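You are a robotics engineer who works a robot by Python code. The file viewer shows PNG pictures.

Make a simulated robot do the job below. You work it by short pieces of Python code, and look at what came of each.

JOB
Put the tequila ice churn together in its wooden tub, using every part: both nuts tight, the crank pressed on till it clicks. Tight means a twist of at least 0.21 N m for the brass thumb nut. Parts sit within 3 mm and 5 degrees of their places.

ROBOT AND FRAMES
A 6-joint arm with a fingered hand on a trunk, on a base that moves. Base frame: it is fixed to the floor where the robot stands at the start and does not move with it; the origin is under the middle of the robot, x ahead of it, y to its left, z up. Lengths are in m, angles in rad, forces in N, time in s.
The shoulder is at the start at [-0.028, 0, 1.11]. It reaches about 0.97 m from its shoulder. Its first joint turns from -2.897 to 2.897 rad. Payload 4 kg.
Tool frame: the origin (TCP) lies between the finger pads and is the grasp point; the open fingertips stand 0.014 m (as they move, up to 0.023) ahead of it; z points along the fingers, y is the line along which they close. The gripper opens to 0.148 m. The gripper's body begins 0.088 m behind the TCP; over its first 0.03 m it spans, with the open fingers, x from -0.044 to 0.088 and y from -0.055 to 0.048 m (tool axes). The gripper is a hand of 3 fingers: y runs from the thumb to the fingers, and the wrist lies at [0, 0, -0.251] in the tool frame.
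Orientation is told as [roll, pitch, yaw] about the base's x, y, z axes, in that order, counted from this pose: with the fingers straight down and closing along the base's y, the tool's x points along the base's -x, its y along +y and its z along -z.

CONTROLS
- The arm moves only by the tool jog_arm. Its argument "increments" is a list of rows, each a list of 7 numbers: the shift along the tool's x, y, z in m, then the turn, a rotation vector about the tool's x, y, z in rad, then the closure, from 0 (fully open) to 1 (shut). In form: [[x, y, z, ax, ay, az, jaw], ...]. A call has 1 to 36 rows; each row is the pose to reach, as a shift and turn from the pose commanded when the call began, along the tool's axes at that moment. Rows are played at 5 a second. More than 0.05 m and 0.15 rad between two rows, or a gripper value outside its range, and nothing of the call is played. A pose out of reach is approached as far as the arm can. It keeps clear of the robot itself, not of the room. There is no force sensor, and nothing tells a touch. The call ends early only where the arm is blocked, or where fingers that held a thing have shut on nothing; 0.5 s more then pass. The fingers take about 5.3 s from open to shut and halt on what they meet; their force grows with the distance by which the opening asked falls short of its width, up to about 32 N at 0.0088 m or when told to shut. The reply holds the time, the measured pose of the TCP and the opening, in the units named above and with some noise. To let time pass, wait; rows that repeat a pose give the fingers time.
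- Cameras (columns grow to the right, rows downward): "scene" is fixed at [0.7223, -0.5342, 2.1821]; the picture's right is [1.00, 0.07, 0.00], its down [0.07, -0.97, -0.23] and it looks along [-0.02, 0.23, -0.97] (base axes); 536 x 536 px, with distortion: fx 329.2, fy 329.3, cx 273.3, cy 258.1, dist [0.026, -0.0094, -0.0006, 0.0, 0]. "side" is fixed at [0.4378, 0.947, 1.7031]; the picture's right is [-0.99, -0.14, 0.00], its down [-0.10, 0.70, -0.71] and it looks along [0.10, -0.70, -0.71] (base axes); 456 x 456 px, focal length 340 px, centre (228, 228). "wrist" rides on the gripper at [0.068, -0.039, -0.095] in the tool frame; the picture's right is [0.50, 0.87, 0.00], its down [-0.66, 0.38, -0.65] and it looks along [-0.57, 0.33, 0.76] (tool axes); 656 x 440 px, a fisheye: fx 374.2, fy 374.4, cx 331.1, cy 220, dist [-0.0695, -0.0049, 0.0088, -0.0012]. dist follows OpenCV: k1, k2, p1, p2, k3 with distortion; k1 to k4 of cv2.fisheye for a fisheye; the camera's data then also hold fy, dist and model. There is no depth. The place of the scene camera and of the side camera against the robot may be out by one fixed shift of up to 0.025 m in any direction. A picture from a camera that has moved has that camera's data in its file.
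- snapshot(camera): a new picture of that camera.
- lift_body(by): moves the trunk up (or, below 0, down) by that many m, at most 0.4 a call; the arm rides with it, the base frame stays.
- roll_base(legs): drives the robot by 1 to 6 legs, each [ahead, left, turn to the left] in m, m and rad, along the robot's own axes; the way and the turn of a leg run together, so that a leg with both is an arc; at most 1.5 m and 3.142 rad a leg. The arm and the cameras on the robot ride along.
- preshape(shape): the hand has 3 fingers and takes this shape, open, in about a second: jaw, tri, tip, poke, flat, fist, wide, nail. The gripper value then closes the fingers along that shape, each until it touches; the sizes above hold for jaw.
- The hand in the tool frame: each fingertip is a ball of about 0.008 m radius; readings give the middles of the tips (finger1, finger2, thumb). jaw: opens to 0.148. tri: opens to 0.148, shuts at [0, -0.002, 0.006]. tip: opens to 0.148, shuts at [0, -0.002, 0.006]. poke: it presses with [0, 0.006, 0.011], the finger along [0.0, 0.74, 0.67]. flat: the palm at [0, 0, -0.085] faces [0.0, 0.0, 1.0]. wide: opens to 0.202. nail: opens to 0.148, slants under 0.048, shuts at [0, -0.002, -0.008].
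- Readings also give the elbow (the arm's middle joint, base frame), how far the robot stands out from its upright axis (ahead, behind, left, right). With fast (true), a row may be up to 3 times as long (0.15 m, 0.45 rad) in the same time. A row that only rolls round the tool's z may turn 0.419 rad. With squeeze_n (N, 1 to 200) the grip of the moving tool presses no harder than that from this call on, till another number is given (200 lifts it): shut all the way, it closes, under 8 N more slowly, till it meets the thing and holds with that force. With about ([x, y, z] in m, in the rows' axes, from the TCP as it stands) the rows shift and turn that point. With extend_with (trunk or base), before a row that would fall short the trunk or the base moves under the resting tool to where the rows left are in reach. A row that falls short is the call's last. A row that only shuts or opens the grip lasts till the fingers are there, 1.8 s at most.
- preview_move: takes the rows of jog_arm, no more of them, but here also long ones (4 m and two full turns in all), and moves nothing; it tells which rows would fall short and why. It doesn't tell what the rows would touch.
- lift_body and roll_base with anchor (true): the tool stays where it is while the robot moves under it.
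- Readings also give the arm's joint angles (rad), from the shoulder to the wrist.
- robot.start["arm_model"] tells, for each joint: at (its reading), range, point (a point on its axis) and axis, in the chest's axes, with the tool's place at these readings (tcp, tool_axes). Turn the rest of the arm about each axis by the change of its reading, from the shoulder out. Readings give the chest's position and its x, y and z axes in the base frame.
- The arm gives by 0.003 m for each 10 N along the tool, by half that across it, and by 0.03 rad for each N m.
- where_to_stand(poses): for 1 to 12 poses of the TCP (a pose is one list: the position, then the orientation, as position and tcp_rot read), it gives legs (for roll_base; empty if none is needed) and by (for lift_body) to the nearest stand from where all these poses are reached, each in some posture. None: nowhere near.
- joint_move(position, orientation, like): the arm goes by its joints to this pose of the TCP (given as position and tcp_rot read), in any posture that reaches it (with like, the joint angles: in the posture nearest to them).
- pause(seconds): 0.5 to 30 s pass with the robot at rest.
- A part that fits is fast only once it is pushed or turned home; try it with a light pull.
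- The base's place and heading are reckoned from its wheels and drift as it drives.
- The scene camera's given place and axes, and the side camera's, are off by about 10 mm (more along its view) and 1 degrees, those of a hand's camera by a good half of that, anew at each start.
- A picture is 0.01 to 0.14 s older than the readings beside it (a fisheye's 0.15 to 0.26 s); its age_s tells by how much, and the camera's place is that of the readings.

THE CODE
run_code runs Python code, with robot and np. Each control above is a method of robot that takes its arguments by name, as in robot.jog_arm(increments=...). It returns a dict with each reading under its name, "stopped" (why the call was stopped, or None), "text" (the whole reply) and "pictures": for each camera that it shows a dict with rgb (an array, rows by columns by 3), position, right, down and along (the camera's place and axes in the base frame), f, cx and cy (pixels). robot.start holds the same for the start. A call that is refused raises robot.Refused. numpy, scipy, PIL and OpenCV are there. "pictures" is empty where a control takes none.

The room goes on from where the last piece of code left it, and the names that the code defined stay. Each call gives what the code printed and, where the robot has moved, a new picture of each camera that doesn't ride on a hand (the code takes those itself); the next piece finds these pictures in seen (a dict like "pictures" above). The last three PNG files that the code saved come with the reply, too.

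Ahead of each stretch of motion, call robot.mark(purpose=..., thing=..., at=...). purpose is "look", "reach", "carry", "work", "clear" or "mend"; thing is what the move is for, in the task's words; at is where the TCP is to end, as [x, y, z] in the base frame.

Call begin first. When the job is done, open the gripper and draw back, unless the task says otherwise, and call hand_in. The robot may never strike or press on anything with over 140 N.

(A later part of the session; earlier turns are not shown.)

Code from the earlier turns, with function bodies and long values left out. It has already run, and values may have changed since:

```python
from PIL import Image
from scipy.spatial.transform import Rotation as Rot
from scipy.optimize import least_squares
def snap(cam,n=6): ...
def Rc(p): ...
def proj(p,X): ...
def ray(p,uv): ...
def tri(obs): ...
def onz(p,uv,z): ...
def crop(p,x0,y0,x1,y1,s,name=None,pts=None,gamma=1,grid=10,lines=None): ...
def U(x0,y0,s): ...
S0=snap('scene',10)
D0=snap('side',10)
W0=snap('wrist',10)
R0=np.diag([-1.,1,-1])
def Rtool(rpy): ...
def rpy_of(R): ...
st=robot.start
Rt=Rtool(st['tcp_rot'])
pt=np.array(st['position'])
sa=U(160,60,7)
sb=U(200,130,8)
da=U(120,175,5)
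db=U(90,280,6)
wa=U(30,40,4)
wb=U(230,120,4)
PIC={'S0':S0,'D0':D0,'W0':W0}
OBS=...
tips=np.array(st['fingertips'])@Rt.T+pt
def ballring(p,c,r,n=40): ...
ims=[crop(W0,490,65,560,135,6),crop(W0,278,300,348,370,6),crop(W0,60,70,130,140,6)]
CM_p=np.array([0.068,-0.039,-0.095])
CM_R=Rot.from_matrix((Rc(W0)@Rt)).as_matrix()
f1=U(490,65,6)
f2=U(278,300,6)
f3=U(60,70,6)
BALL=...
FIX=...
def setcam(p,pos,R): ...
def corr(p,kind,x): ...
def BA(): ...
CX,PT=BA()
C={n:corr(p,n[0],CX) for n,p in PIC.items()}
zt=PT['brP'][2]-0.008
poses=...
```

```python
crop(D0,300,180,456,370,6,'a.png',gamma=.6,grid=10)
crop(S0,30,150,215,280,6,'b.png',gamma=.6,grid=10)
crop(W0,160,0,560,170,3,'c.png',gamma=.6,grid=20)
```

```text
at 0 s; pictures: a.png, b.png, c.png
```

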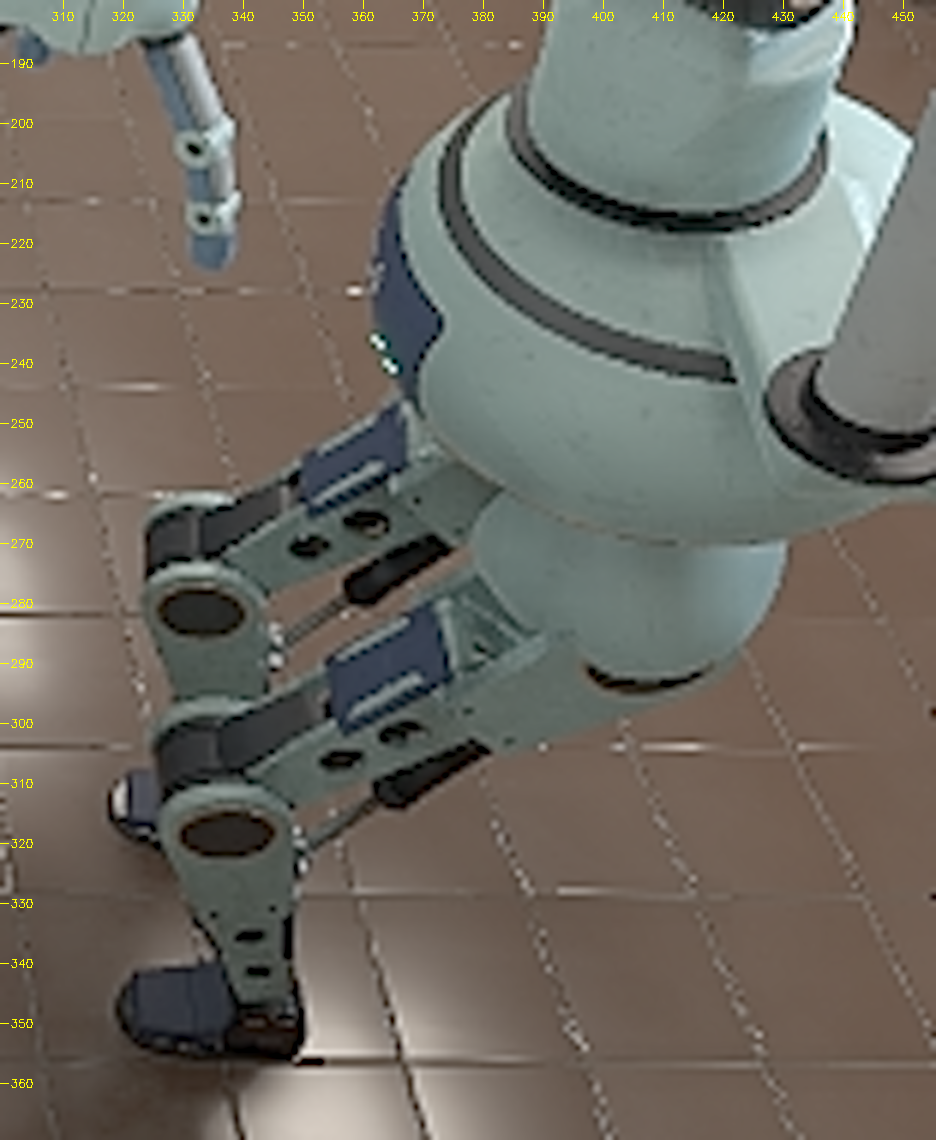

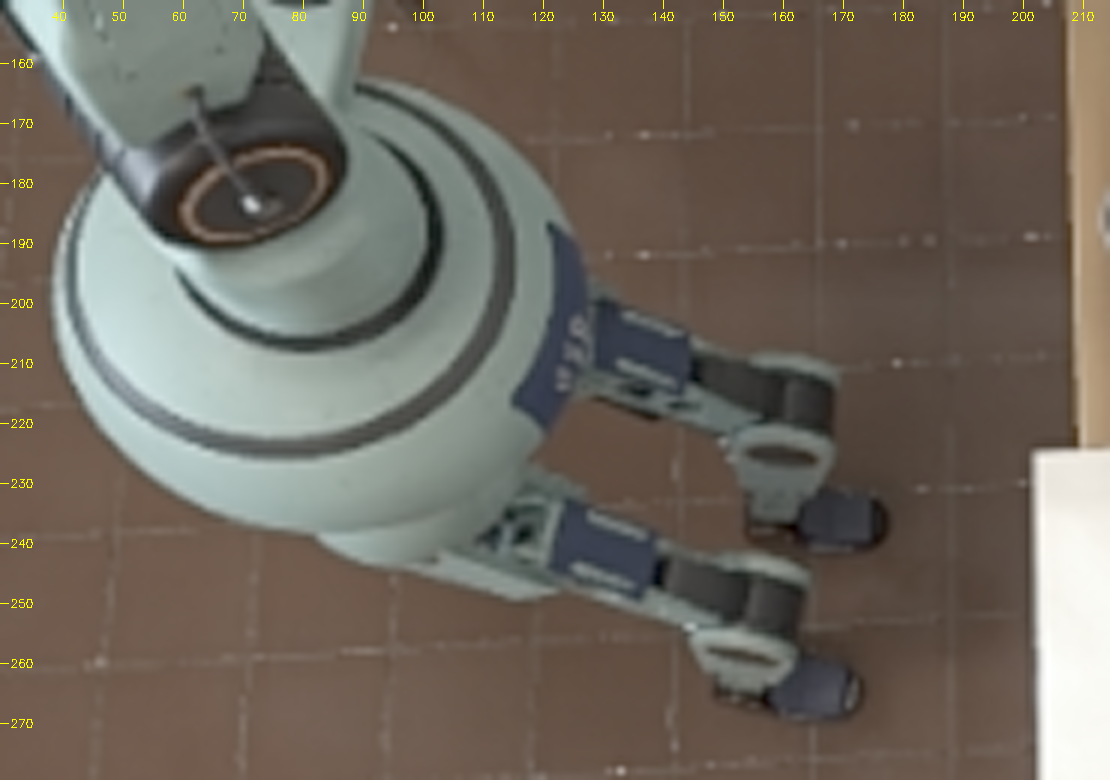

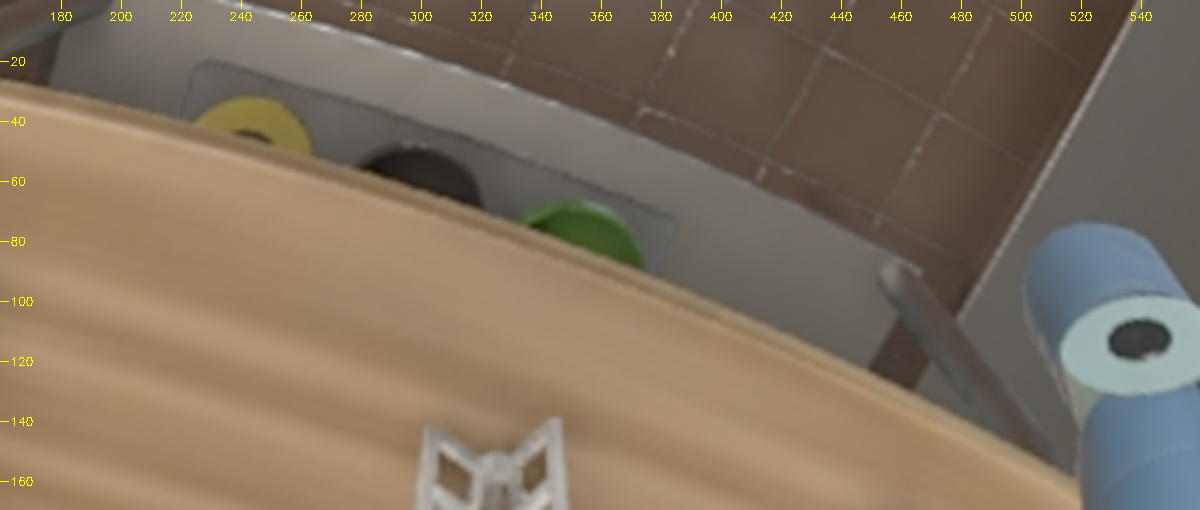

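```python
d_=U(300,180,6);s_=U(30,150,6);w_=U(160,0,3)
print('Lknee',tri([(C['S0'],s_(836,400)),(C['D0'],d_(156,775))]))
print('Rknee',tri([(C['S0'],s_(805,605)),(C['D0'],d_(145,555))]))
print('Ltoe',tri([(C['S0'],s_(887,520)),(C['D0'],d_(116,1005))]))
print('Rtoe',tri([(C['S0'],s_(863,688)),(C['D0'],d_(108,800))]))
print('chest',tri([(C['S0'],s_(588,355)),(C['D0'],d_(372,300))]))
nT=np.array([0.8134,0.1205]);nT/=np.linalg.norm(nT);tT=np.array([-nT[1],nT[0]]);print(nT,np.arctan2(nT[1],nT[0]))
for z in (0.1,0.15,0.2,0.25,0.3):
    print(z,[np.round(onz(C['W0'],w_(*uv),z)[:2]@np.array([nT,tT]).T,3) for uv in [(240,5),(500,75),(920,272),(205,60),(675,218)]])
for k,X in PT.items(): print(k,X[:2]@nT,X[:2]@tT)
print('edge',np.array([0.446,-0.0493])@nT,'back',np.array([1.0076,0.0347])@nT)
am=robot.start['arm_model']
AX=np.array(am['axis']);AP=np.array(am['point']);Q0=np.array(am['at']);QR=np.array(am['range'])
def fk(q):
    R=np.eye(3);t=np.zeros(3); pts=[]
    for i in range(7):
        pts.append(R@AP[i]+t)
        if i==2: continue
        Ri=Rot.from_rotvec(AX[i]/np.linalg.norm(AX[i])*(q[i]-Q0[i])).as_matrix()
        t=t+R@(AP[i]-Ri@AP[i]); R=R@Ri
    return R@np.array(am['tcp'])+t,R@np.array(am['tool_axes']).T,np.array(pts)
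for e in [0.035,0.1,0.2,0.3,0.4,0.5,0.6,0.7,0.8,1.0,2.5]:
    q=Q0.copy();q[3]=e;print(e,np.linalg.norm(fk(q)[2][5]-AP[1]))
```

```text
Lknee (array([0.1304, 0.1143, 0.4038]), [array([-0.1, -0. ]), array([-0.,  0.])])
Rknee (array([ 0.1304, -0.0869,  0.4037]), [array([-0.5, -0. ]), array([-0.4,  0.1])])
Ltoe (array([0.0881, 0.1078, 0.0357]), [array([0.3, 0. ]), array([ 0.2, -0. ])])
Rtoe (array([ 0.0902, -0.0879,  0.042 ]), [array([-0., -0.]), array([-0.,  0.])])
chest (array([ 0.07  , -0.0029,  0.7874]), [array([-0.6, -0.1]), array([-0.5,  0.1])])
[0.9892 0.1465] 0.1470738998149257
0.1 [array([0.5  , 0.013]), array([0.492, 0.286]), array([0.503, 0.791]), array([ 0.568, -0.003]), array([0.569, 0.513])]
0.15 [array([0.491, 0.022]), array([0.483, 0.283]), array([0.494, 0.765]), array([0.556, 0.007]), array([0.557, 0.499])]
0.2 [array([0.482, 0.031]), array([0.474, 0.279]), array([0.485, 0.739]), array([0.543, 0.016]), array([0.544, 0.485])]
0.25 [array([0.473, 0.04 ]), array([0.466, 0.276]), array([0.475, 0.713]), array([0.531, 0.025]), array([0.532, 0.472])]
0.3 [array([0.464, 0.048]), array([0.457, 0.272]), array([0.466, 0.687]), array([0.519, 0.035]), array([0.52 , 0.458])]
brP 0.6115890334624821 0.5968234547180095
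brC 0.62731473935756 0.504163588245192
brM 0.6433428585497735 0.4114104674197304
nutA 0.4963880896093189 0.4824298535390925
lid 0.6899938991534791 0.28690549196380194
dash 0.5341019692753285 0.3005519302703741
studP 0.7596673989641887 0.16548614436913342
hub 0.9414818203556659 0.32117031621335285
knob 0.888451175568564 0.35527822780217866
studM 0.7181899635418297 -0.01854818540020427
can 0.514162165164737 0.0061955476977136915
nutB 0.9174777985878872 0.008494528910819341
edge 0.4339604037214298 back 1.001807152179267
0.035 0.7213246558644443
0.1 0.7230057753750693
0.2 0.7241030073050525
0.3 0.723393179117045
0.4 0.7208780733360973
0.5 0.7165640061769614
0.6 0.7104618125873918
0.7 0.7025868206436663
0.8 0.692958815447012
1.0 0.6685449025633855
2.5 0.3004587650381885
at 0 s; pictures: none, as the robot has not moved
```

```python
def Ry(yaw): return Rtool([0,0,yaw])
def row(p0,Ra,p,R,j):
    return [float(a) for a in list(Ra.T@(np.array(p)-p0))+list(Rot.from_matrix(Ra.T@R).as_rotvec())+[j]]
T={'can':[0.508,0.0815,0.915],'dash':[0.484,0.376,0.96],'dashup':[0.484,0.376,1.15],'nutA':[0.42,0.55,0.82],'nutB':[0.906,0.143,0.82],'hub':[0.884,0.456,0.825],'hubup':[0.884,0.456,0.93],'tubup':[0.72,0.18,1.17]}
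for n_,t_ in [(0.275,0.19),(0.29,0.19),(0.305,0.19),(0.32,0.19)]:
    b=n_*nT+t_*tT; sh=np.r_[b-np.array([-0.0038,0.0005]),0]
    print('---',n_,t_,sh)
    for k,X in T.items():
        r=robot.preview_move(increments=[row(pt,Rt,np.array(X)-sh,Ry(0),0)])
        print(k,r['text'].split('fingertips')[0][:330].replace('\n',' | '))
```

```text
--- 0.275 0.19 [0.248  0.2277 0.    ]
can every row is in reach | 
dash every row is in reach | 
dashup every row is in reach | 
nutA every row is in reach | 
nutB every row is in reach | 
hub every row is in reach | 
hubup every row is in reach | 
tubup every row is in reach | 
--- 0.29 0.19 [0.2628 0.2299 0.    ]
can every row is in reach | 
dash every row is in reach | 
dashup every row is in reach | 
nutA every row is in reach | 
nutB every row is in reach | 
hub every row is in reach | 
hubup every row is in reach | 
tubup every row is in reach | 
--- 0.305 0.19 [0.2777 0.2321 0.    ]
can every row is in reach | 
dash every row is in reach | 
dashup every row is in reach | 
nutA every row is in reach | 
nutB every row is in reach | 
hub every row is in reach | 
hubup every row is in reach | 
tubup every row is in reach | 
--- 0.32 0.19 [0.2925 0.2343 0.    ]
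can every row is in reach | 
dash every row is in reach | 
dashup every row is in reach | 
nutA every row is in reach | 
nutB every row is in reach | 
hub every row is in reach | 
hubup every row is in reach | 
tubup every row is in reach |
at 0 s; pictures: scene, side
```

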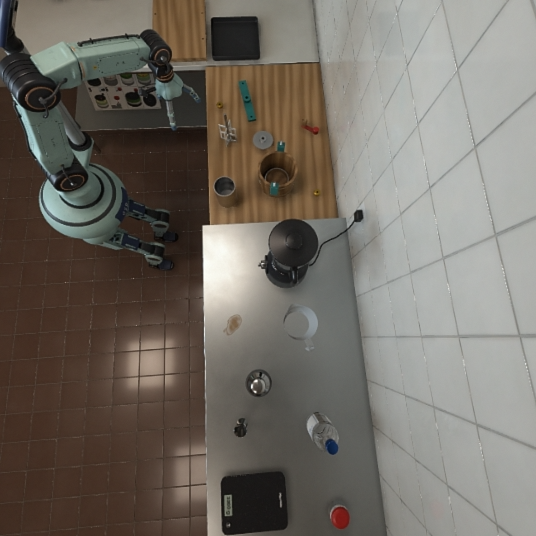

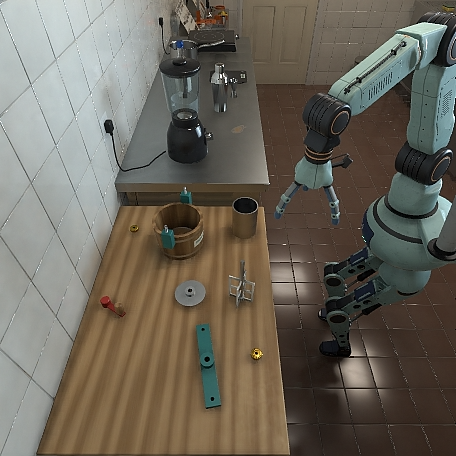

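```python
robot.mark(purpose='reach',thing='can',at=[0.596,0.513,1.125])
r=robot.roll_base(legs=[[0.262,0.23,0.0]])
print(r['text'])
last=r
def wsnap(name,n=6,r=None):
    r=r or last
    p=snap('wrist',n); p['tp']=np.array(r['position']); p['tR']=Rtool(r['tcp_rot']); p['tips']=np.array(r['fingertips'])
    print(name,'cam in tool',p['tR'].T@(p['position']-p['tp']),Rot.from_matrix(CM_R.T@Rc(p)@p['tR']).as_rotvec())
    PIC[name]=p; return p
W1=wsnap('W1')
crop(W1,0,0,656,440,2,'a.png',grid=50)
for i in range(3): print(robot.snapshot(camera='wrist')['pictures']['wrist']['position'])
print(robot.snapshot(camera='wrist').keys())
```

```text
clock: 2.5
position: [0.5928, 0.5075, 1.1234]
tcp_rot: [-0.001, 0.002, 0.005]
grip_width: 0.1478
shape: jaw
fingertips: [[0.071, 0.0406, 0.006], [-0.0715, 0.0409, 0.0059], [-0.0001, -0.0814, 0.0067]]
joint angles: [-0.724, 0.12, 0.0, 1.712, -0.103, 1.203, -0.813]
elbow: [0.3439, 0.2759, 1.4633]
trunk travel left (down, up): [-0.261, 0.056]
robot x, y, heading: [0.2557, 0.2189, 0.007]
stands out: [0.417, 0.286, 0.339, 0.26]
chest position: [0.2025, 0.2205, 1.114]
chest axes: [[0.9892, 0.0051, -0.1463], [-0.0053, 1.0, -0.0009], [0.1463, 0.0017, 0.9892]]
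W1 cam in tool [ 0.0673 -0.0414 -0.0945] [-0.     -0.0004  0.0011]
[0.5259 0.4659 1.2181]
[0.5259 0.4659 1.2181]
[0.5259 0.4659 1.2181]
dict_keys(['stopped', 'text', 'taken', 'pictures'])
at 2 s; pictures: scene, side, a.png
```

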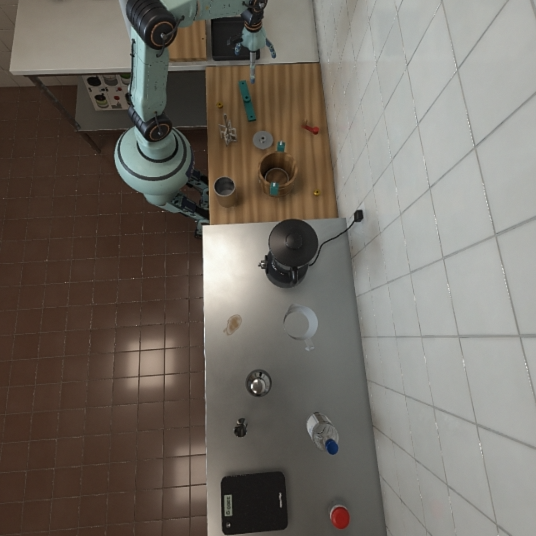

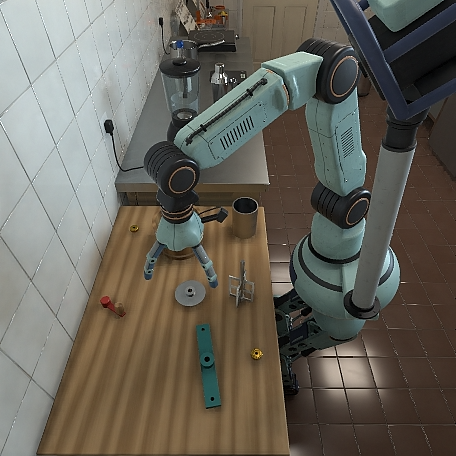

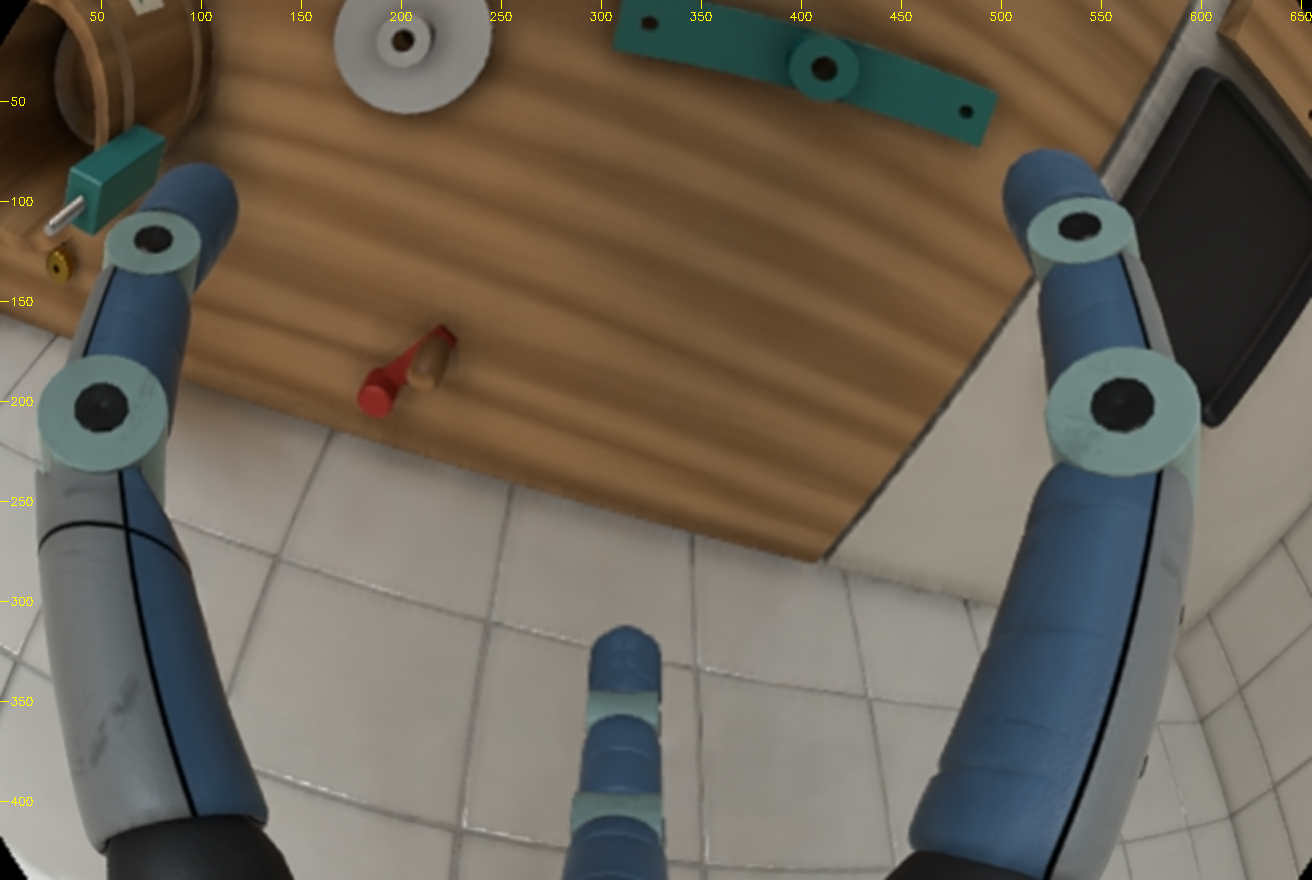

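```python
for p,r in [(W0,st),(W1,last)]:
    A=np.array(r['chest axes']); c=np.array(r['chest position'])
    print(A@(p['position']-c), A@(np.array(r['position'])-c), Rot.from_matrix(Rc(p)@A.T).as_rotvec(), Rot.from_matrix(A@Rtool(r['tcp_rot'])@R0).as_rotvec())
print(fk(last['joint angles'])[0])
S1=snap('scene');D1=snap('side')
crop(W1,0,0,260,220,5,'a.png',grid=20)
crop(W1,290,0,510,90,5,'b.png',grid=20)
Image.fromarray(np.hstack([crop(D1,135,225,235,325,6),crop(S1,210,0,310,100,6)])).save('c.png')
```

```text
[0.3057 0.2415 0.1498] [0.3867 0.2819 0.0669] [-1.2241 -2.1879 -0.9229] [ 0.     -0.1449  0.    ]
[0.3059 0.2436 0.1507] [0.3862 0.2849 0.0669] [-1.2235 -2.189  -0.9227] [-0.0001 -0.1448 -0.0003]
[0.3855 0.2822 0.0666]
at 2 s; pictures: a.png, b.png, c.png
```

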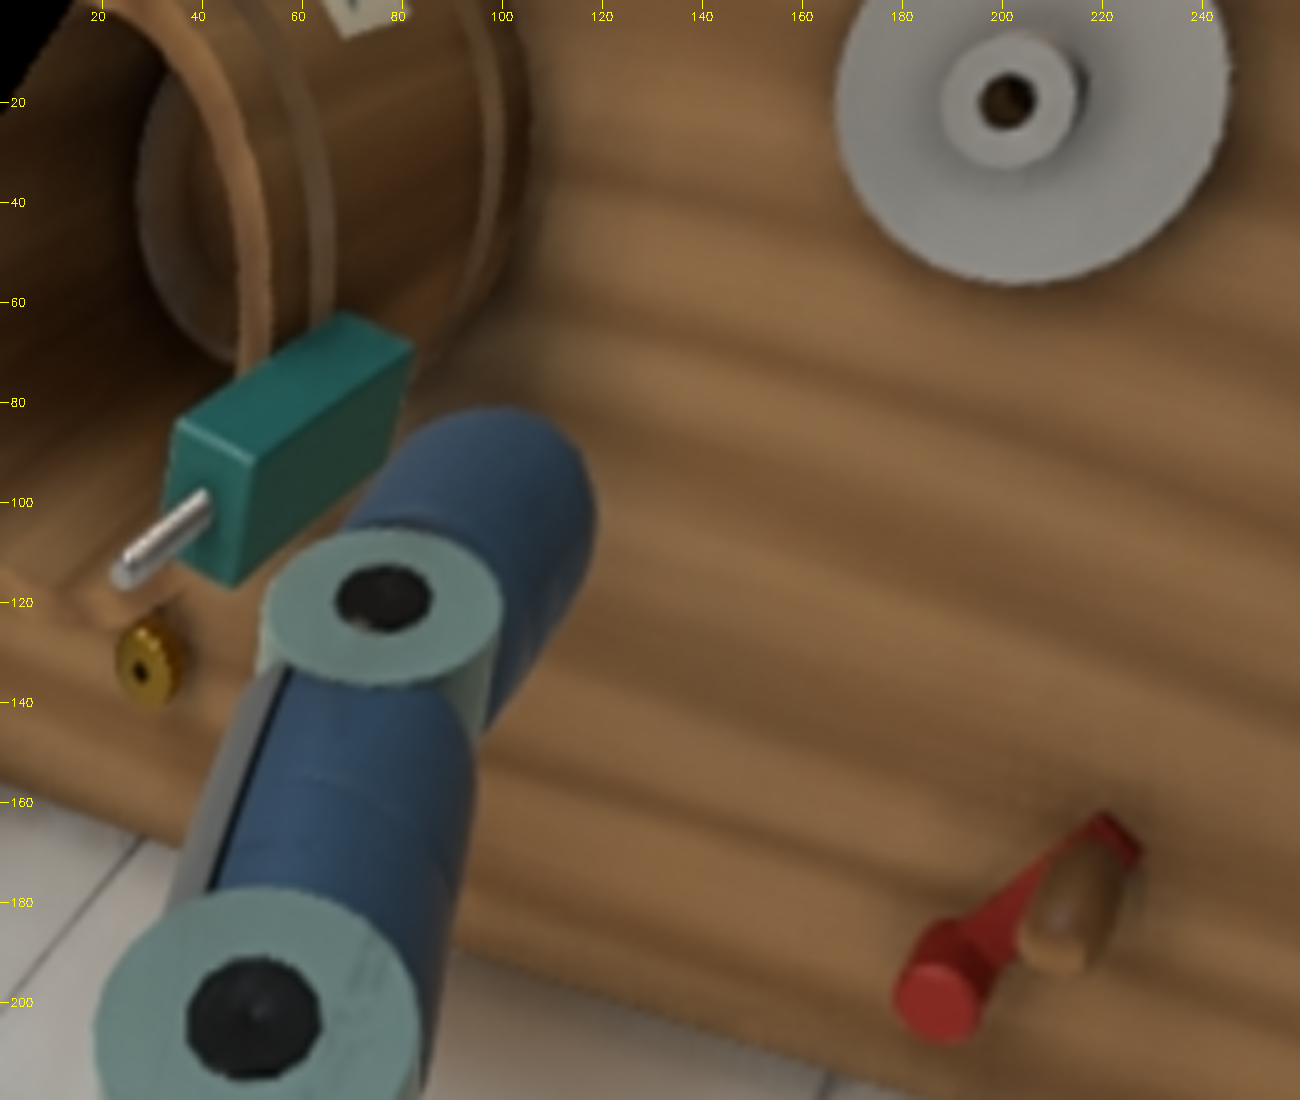

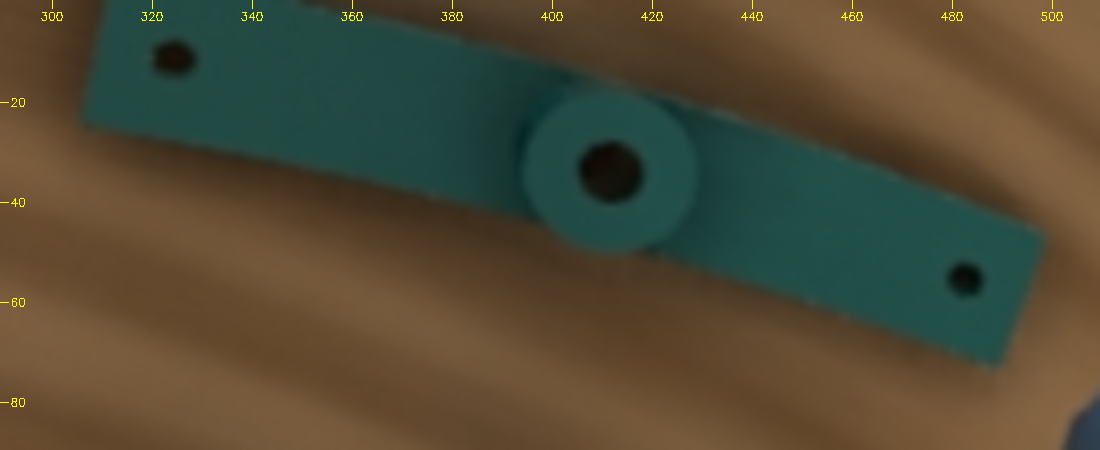

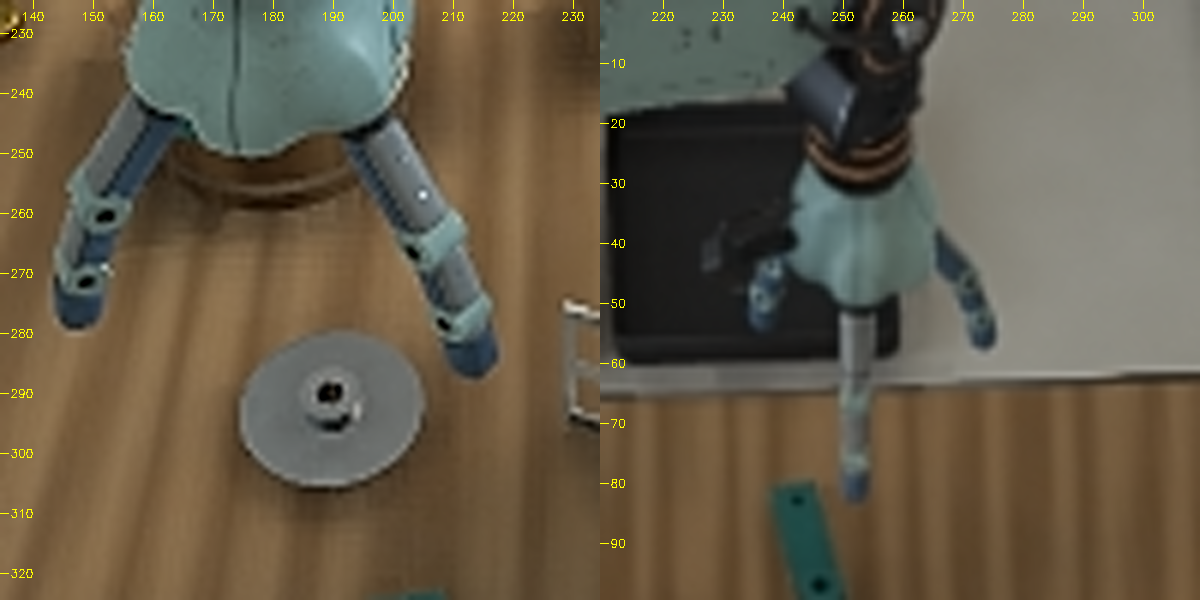

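```python
from scipy.spatial.transform import Slerp
CMD={'p':np.array(last['position']),'R':Rtool(last['tcp_rot']),'j':0.0}
LOG=[]
def mkpath(wps,v=0.045,w=0.135,blend=0.03,ease=True,minrows=1,dj=0.037):
    # wps: list of (p,R or yaw or None,jaw or None)
    P=[CMD['p']];Rs=[CMD['R']];J=[CMD['j']]
    for p,R,j in wps:
        P.append(P[-1] if p is None else np.array(p,float)); Rs.append(Rs[-1] if R is None else (Ry(R) if np.isscalar(R) else R)); J.append(J[-1] if j is None else j)
    P=np.array(P);J=np.array(J)
    d=[max(np.linalg.norm(P[i+1]-P[i])/v,Rot.from_matrix(Rs[i].T@Rs[i+1]).magnitude()/w,abs(J[i+1]-J[i])/dj,1e-3) for i in range(len(P)-1)]
    s=np.r_[0,np.cumsum(d)]; L=s[-1]
    sl=Slerp(s,Rot.from_matrix(Rs))
    def pos(u):
        p=np.array([np.interp(u,s,P[:,k]) for k in range(3)])
        for i in range(1,len(P)-1):
            la=np.linalg.norm(P[i]-P[i-1]);lb=np.linalg.norm(P[i+1]-P[i])
            if min(la,lb)<1e-6 or blend<=0: continue
            fa=min(blend/la,.5);fb=min(blend/lb,.5);ua=s[i]-fa*d[i-1];ub=s[i]+fb*d[i]
            if ua<u<ub:
                t=np.interp(u,[ua,s[i],ub],[0,.5,1]);A=P[i]+(P[i-1]-P[i])*fa;B=P[i]+(P[i+1]-P[i])*fb
                p=(1-t)**2*A+2*t*(1-t)*P[i]+t*t*B
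        return p
    N=max(int(np.ceil(L+(1.2 if ease and L>1.5 else 0))),minrows)
    wt=np.ones(N)
    if ease and N>2: wt[0]=.5;wt[-1]=.35
    us=np.cumsum(wt)/wt.sum()*L; us[-1]=L
    return [(pos(u),sl(min(u,L)).as_matrix(),float(np.interp(u,s,J))) for u in us]
def play(path,show=True,**kw):
    global last
    rows=[row(CMD['p'],CMD['R'],p,R,float(np.clip(j,0,1))) for p,R,j in path]
    r=robot.jog_arm(increments=rows,**kw); last=r
    CMD['p'],CMD['R'],CMD['j']=np.array(path[-1][0]),path[-1][1],path[-1][2]
    LOG.append((dict(CMD),{k:v for k,v in r.items() if k!='pictures'}))
    if show: rep(len(rows))
    return r
def rep(n=0):
    r=last
    print('rows',n,'t',r['clock'],'stopped',r['stopped'],'| cmd',CMD['p'],rpy_of(CMD['R']),round(CMD['j'],3))
    print('  read',r['position'],r['tcp_rot'],'w',r['grip_width'],'d mm',np.round((np.array(r['position'])-CMD['p'])*1e3,1),'drot',np.round(Rot.from_matrix(Rtool(r['tcp_rot'])@CMD['R'].T).as_rotvec(),4))
    print('  tips',r['fingertips'],'q',r['joint angles'],'trunk',r['trunk travel left (down, up)'])
    ex=[l for l in r['text'].split('\n') if l.split(':')[0] not in r]
    if ex: print('  ',ex)
def go(*wps,v=0.045,w=0.135,blend=0.03,minrows=1,ease=True,dj=0.037,**kw):
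    return play(mkpath(wps,v,w,blend,ease,minrows,dj),**kw)
robot.mark(purpose='reach',thing='can',at=[0.508,0.082,0.918])
go(([0.55,0.29,1.085],-0.3,0))
W2=wsnap('W2');crop(W2,0,0,656,440,2,'a.png',grid=50)
print(last['text'])
```

```text
rows 7 t 4.8 stopped None | cmd [0.55  0.29  1.085] [ 0.   0.  -0.3] 0.0
  read [0.5469, 0.2865, 1.0841] [-0.002, 0.002, -0.296] w 0.1478 d mm [-3.1 -3.5 -0.9] drot [-0.0013  0.0025  0.004 ]
  tips [[0.071, 0.0406, 0.006], [-0.0715, 0.0409, 0.0059], [-0.0001, -0.0814, 0.0067]] q [-0.229, -0.216, 0.0, 2.203, -0.038, 1.016, -1.021] trunk [-0.261, 0.056]
W2 cam in tool [ 0.0676 -0.0391 -0.0953] [-0.0001 -0.0015 -0.0031]
clock: 4.8
position: [0.5469, 0.2865, 1.0841]
tcp_rot: [-0.002, 0.002, -0.296]
grip_width: 0.1478
shape: jaw
fingertips: [[0.071, 0.0406, 0.006], [-0.0715, 0.0409, 0.0059], [-0.0001, -0.0814, 0.0067]]
joint angles: [-0.229, -0.216, 0.0, 2.203, -0.038, 1.016, -1.021]
elbow: [0.2444, 0.2108, 1.4873]
joints allow a turn about the tool's z of: [4.014, -1.92]
trunk travel left (down, up): [-0.261, 0.056]
robot x, y, heading: [0.2552, 0.2184, 0.007]
stands out: [0.378, 0.287, 0.329, 0.26]
chest position: [0.2014, 0.2202, 1.1144]
chest axes: [[0.9893, 0.0053, -0.1455], [-0.0053, 1.0, 0.0], [0.1455, 0.0008, 0.9894]]
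at 5 s; pictures: scene, side, a.png
```

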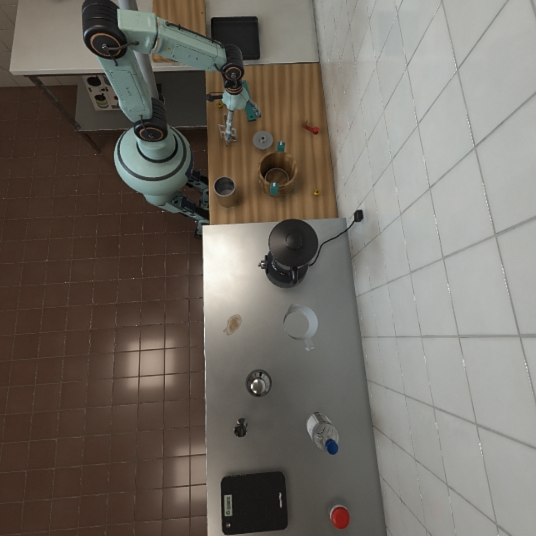

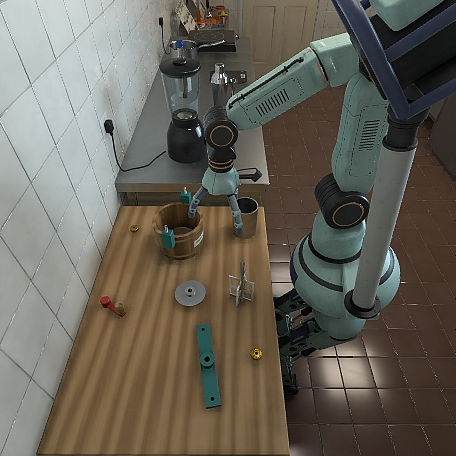

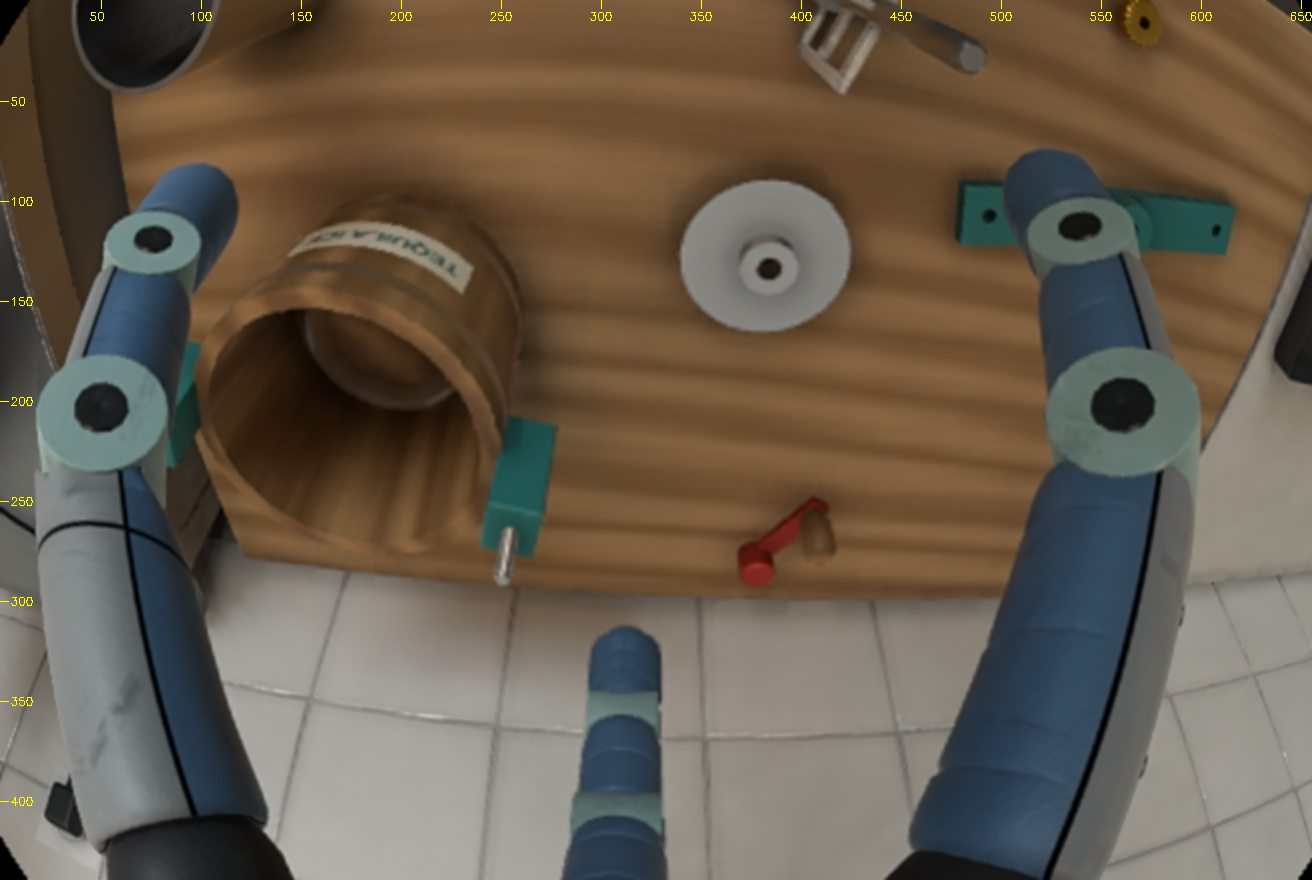

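```python
def toolfromcam(p):
    R=Rot.from_matrix(Rc(p).T@CM_R).as_matrix(); return p['position']-R@CM_p,R
def toolfromfk(r):
    A=Rot.from_matrix(np.array(r['chest axes']).T).as_matrix(); a,b,_=fk(r['joint angles']); return np.array(r['chest position'])+A@a,A@Rot.from_matrix(b).as_matrix()
def cmp(p,r=None):
    r=r or last
    a,b=toolfromcam(p);print(' cam ',a,rpy_of(b))
    a,b=toolfromfk(r);print(' fk  ',a,rpy_of(b))
    print(' read',r['position'],r['tcp_rot'],'chest',r['chest position'],r['chest axes'][2])
cmp(W0,st);cmp(W2);W2['r']=last
CMD['p']=np.array(last['position']);CMD['R']=Rtool([-0.001,0.001,-0.296])
go(([0.508,0.082,1.0],-0.59,0))
W3=wsnap('W3');crop(W3,0,0,656,440,2,'a.png',grid=50);cmp(W3);W3['r']=last
```

```text
cam  [0.3334 0.2815 1.1235] [ 0.     0.001 -0.   ]
 fk   [0.3324 0.2832 1.1246] [-0.0006  0.0012 -0.0019]
 read [0.3336, 0.2829, 1.1248] [0.0, 0.001, 0.0] chest [-0.0587, 0.001, 1.1148] [0.1454, 0.0, 0.9894]
 cam  [0.5472 0.286  1.0843] [-0.0021  0.0035 -0.2991]
 fk   [0.5469 0.2875 1.0845] [-0.0011  0.0033 -0.2978]
 read [0.5469, 0.2865, 1.0841] [-0.002, 0.002, -0.296] chest [0.2014, 0.2202, 1.1144] [0.1455, 0.0008, 0.9894]
rows 7 t 6.7 stopped None | cmd [0.508 0.082 1.   ] [ 0.    0.   -0.59] 0.0
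  read [0.5083, 0.0849, 1.0027] [0.001, 0.0, -0.592] w 0.1478 d mm [0.3 2.9 2.7] drot [ 0.0008 -0.0006 -0.002 ]
  tips [[0.071, 0.0406, 0.006], [-0.0715, 0.0409, 0.0059], [-0.0001, -0.0814, 0.0067]] q [0.499, -0.101, 0.0, 2.379, 0.105, 0.738, -1.545] trunk [-0.261, 0.056]
W3 cam in tool [ 0.066  -0.0403 -0.0926] [-0.0035 -0.0005 -0.0005]
 cam  [0.509  0.0824 1.0002] [-0.0025  0.0005 -0.5925]
 fk   [0.5079 0.0846 1.0014] [ 0.0008  0.     -0.593 ]
 read [0.5083, 0.0849, 1.0027] [0.001, 0.0, -0.592] chest [0.2013, 0.2204, 1.1144] [0.1454, 0.0009, 0.9894]
at 7 s; pictures: scene, side, a.png
```

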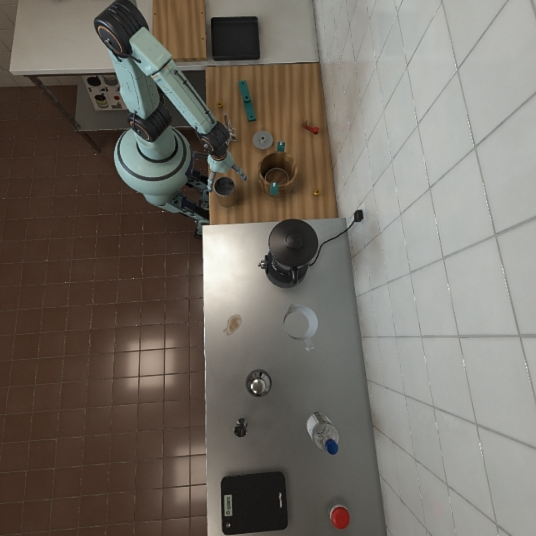

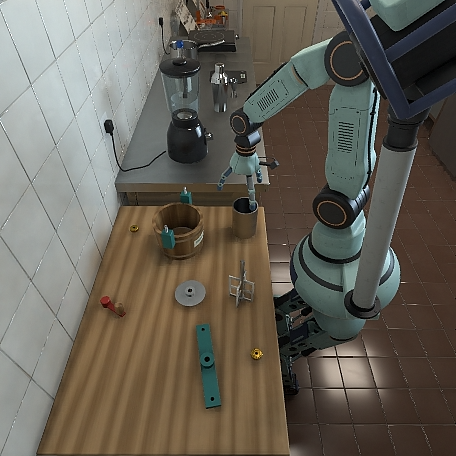

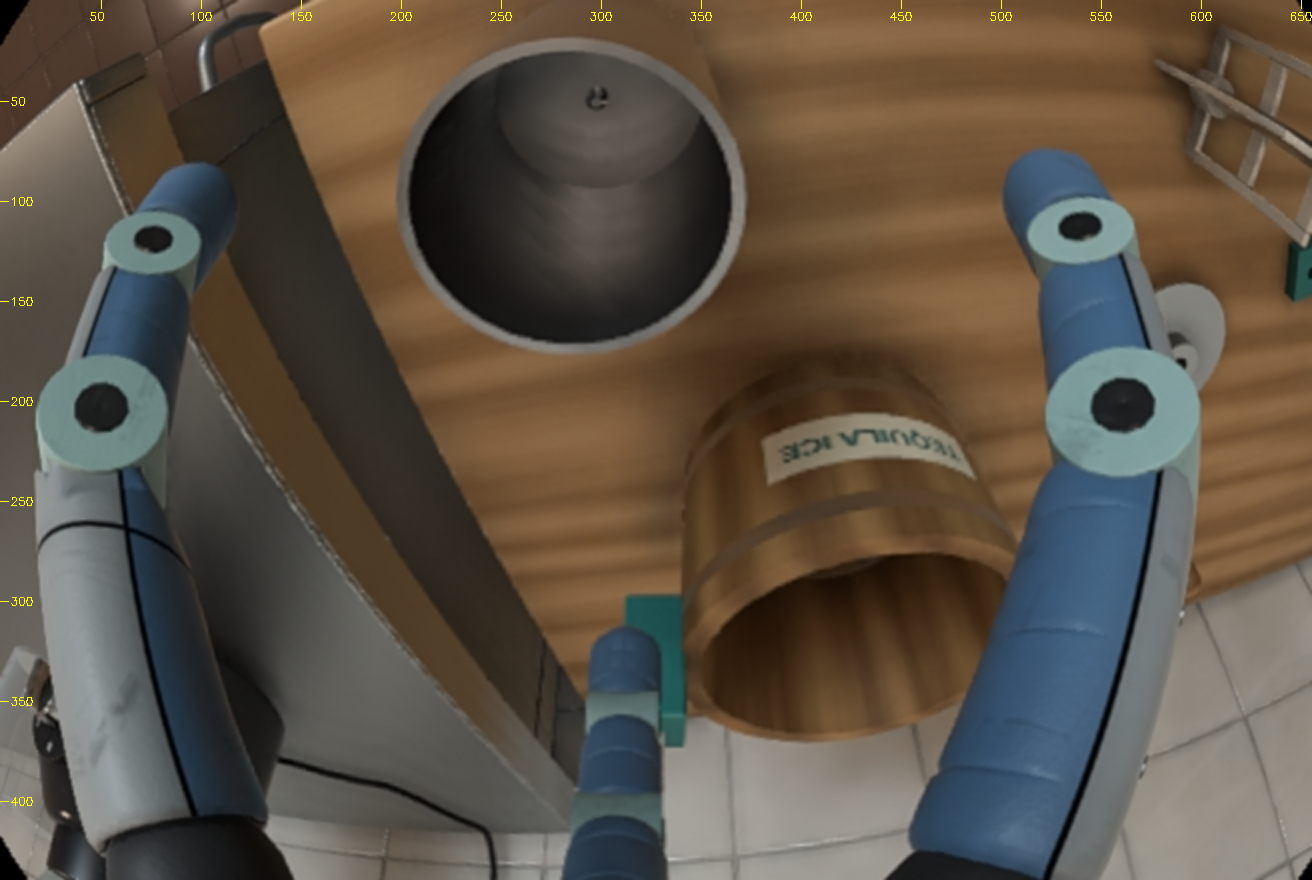

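```python
crop(W2,80,80,300,305,5,'a.png',grid=20,gamma=.7)
crop(W2,330,0,630,300,4,'b.png',grid=20)
crop(W3,180,0,656,390,2.7,'c.png',grid=20,gamma=.7)
```

```text
at 7 s; pictures: a.png, b.png, c.png
```

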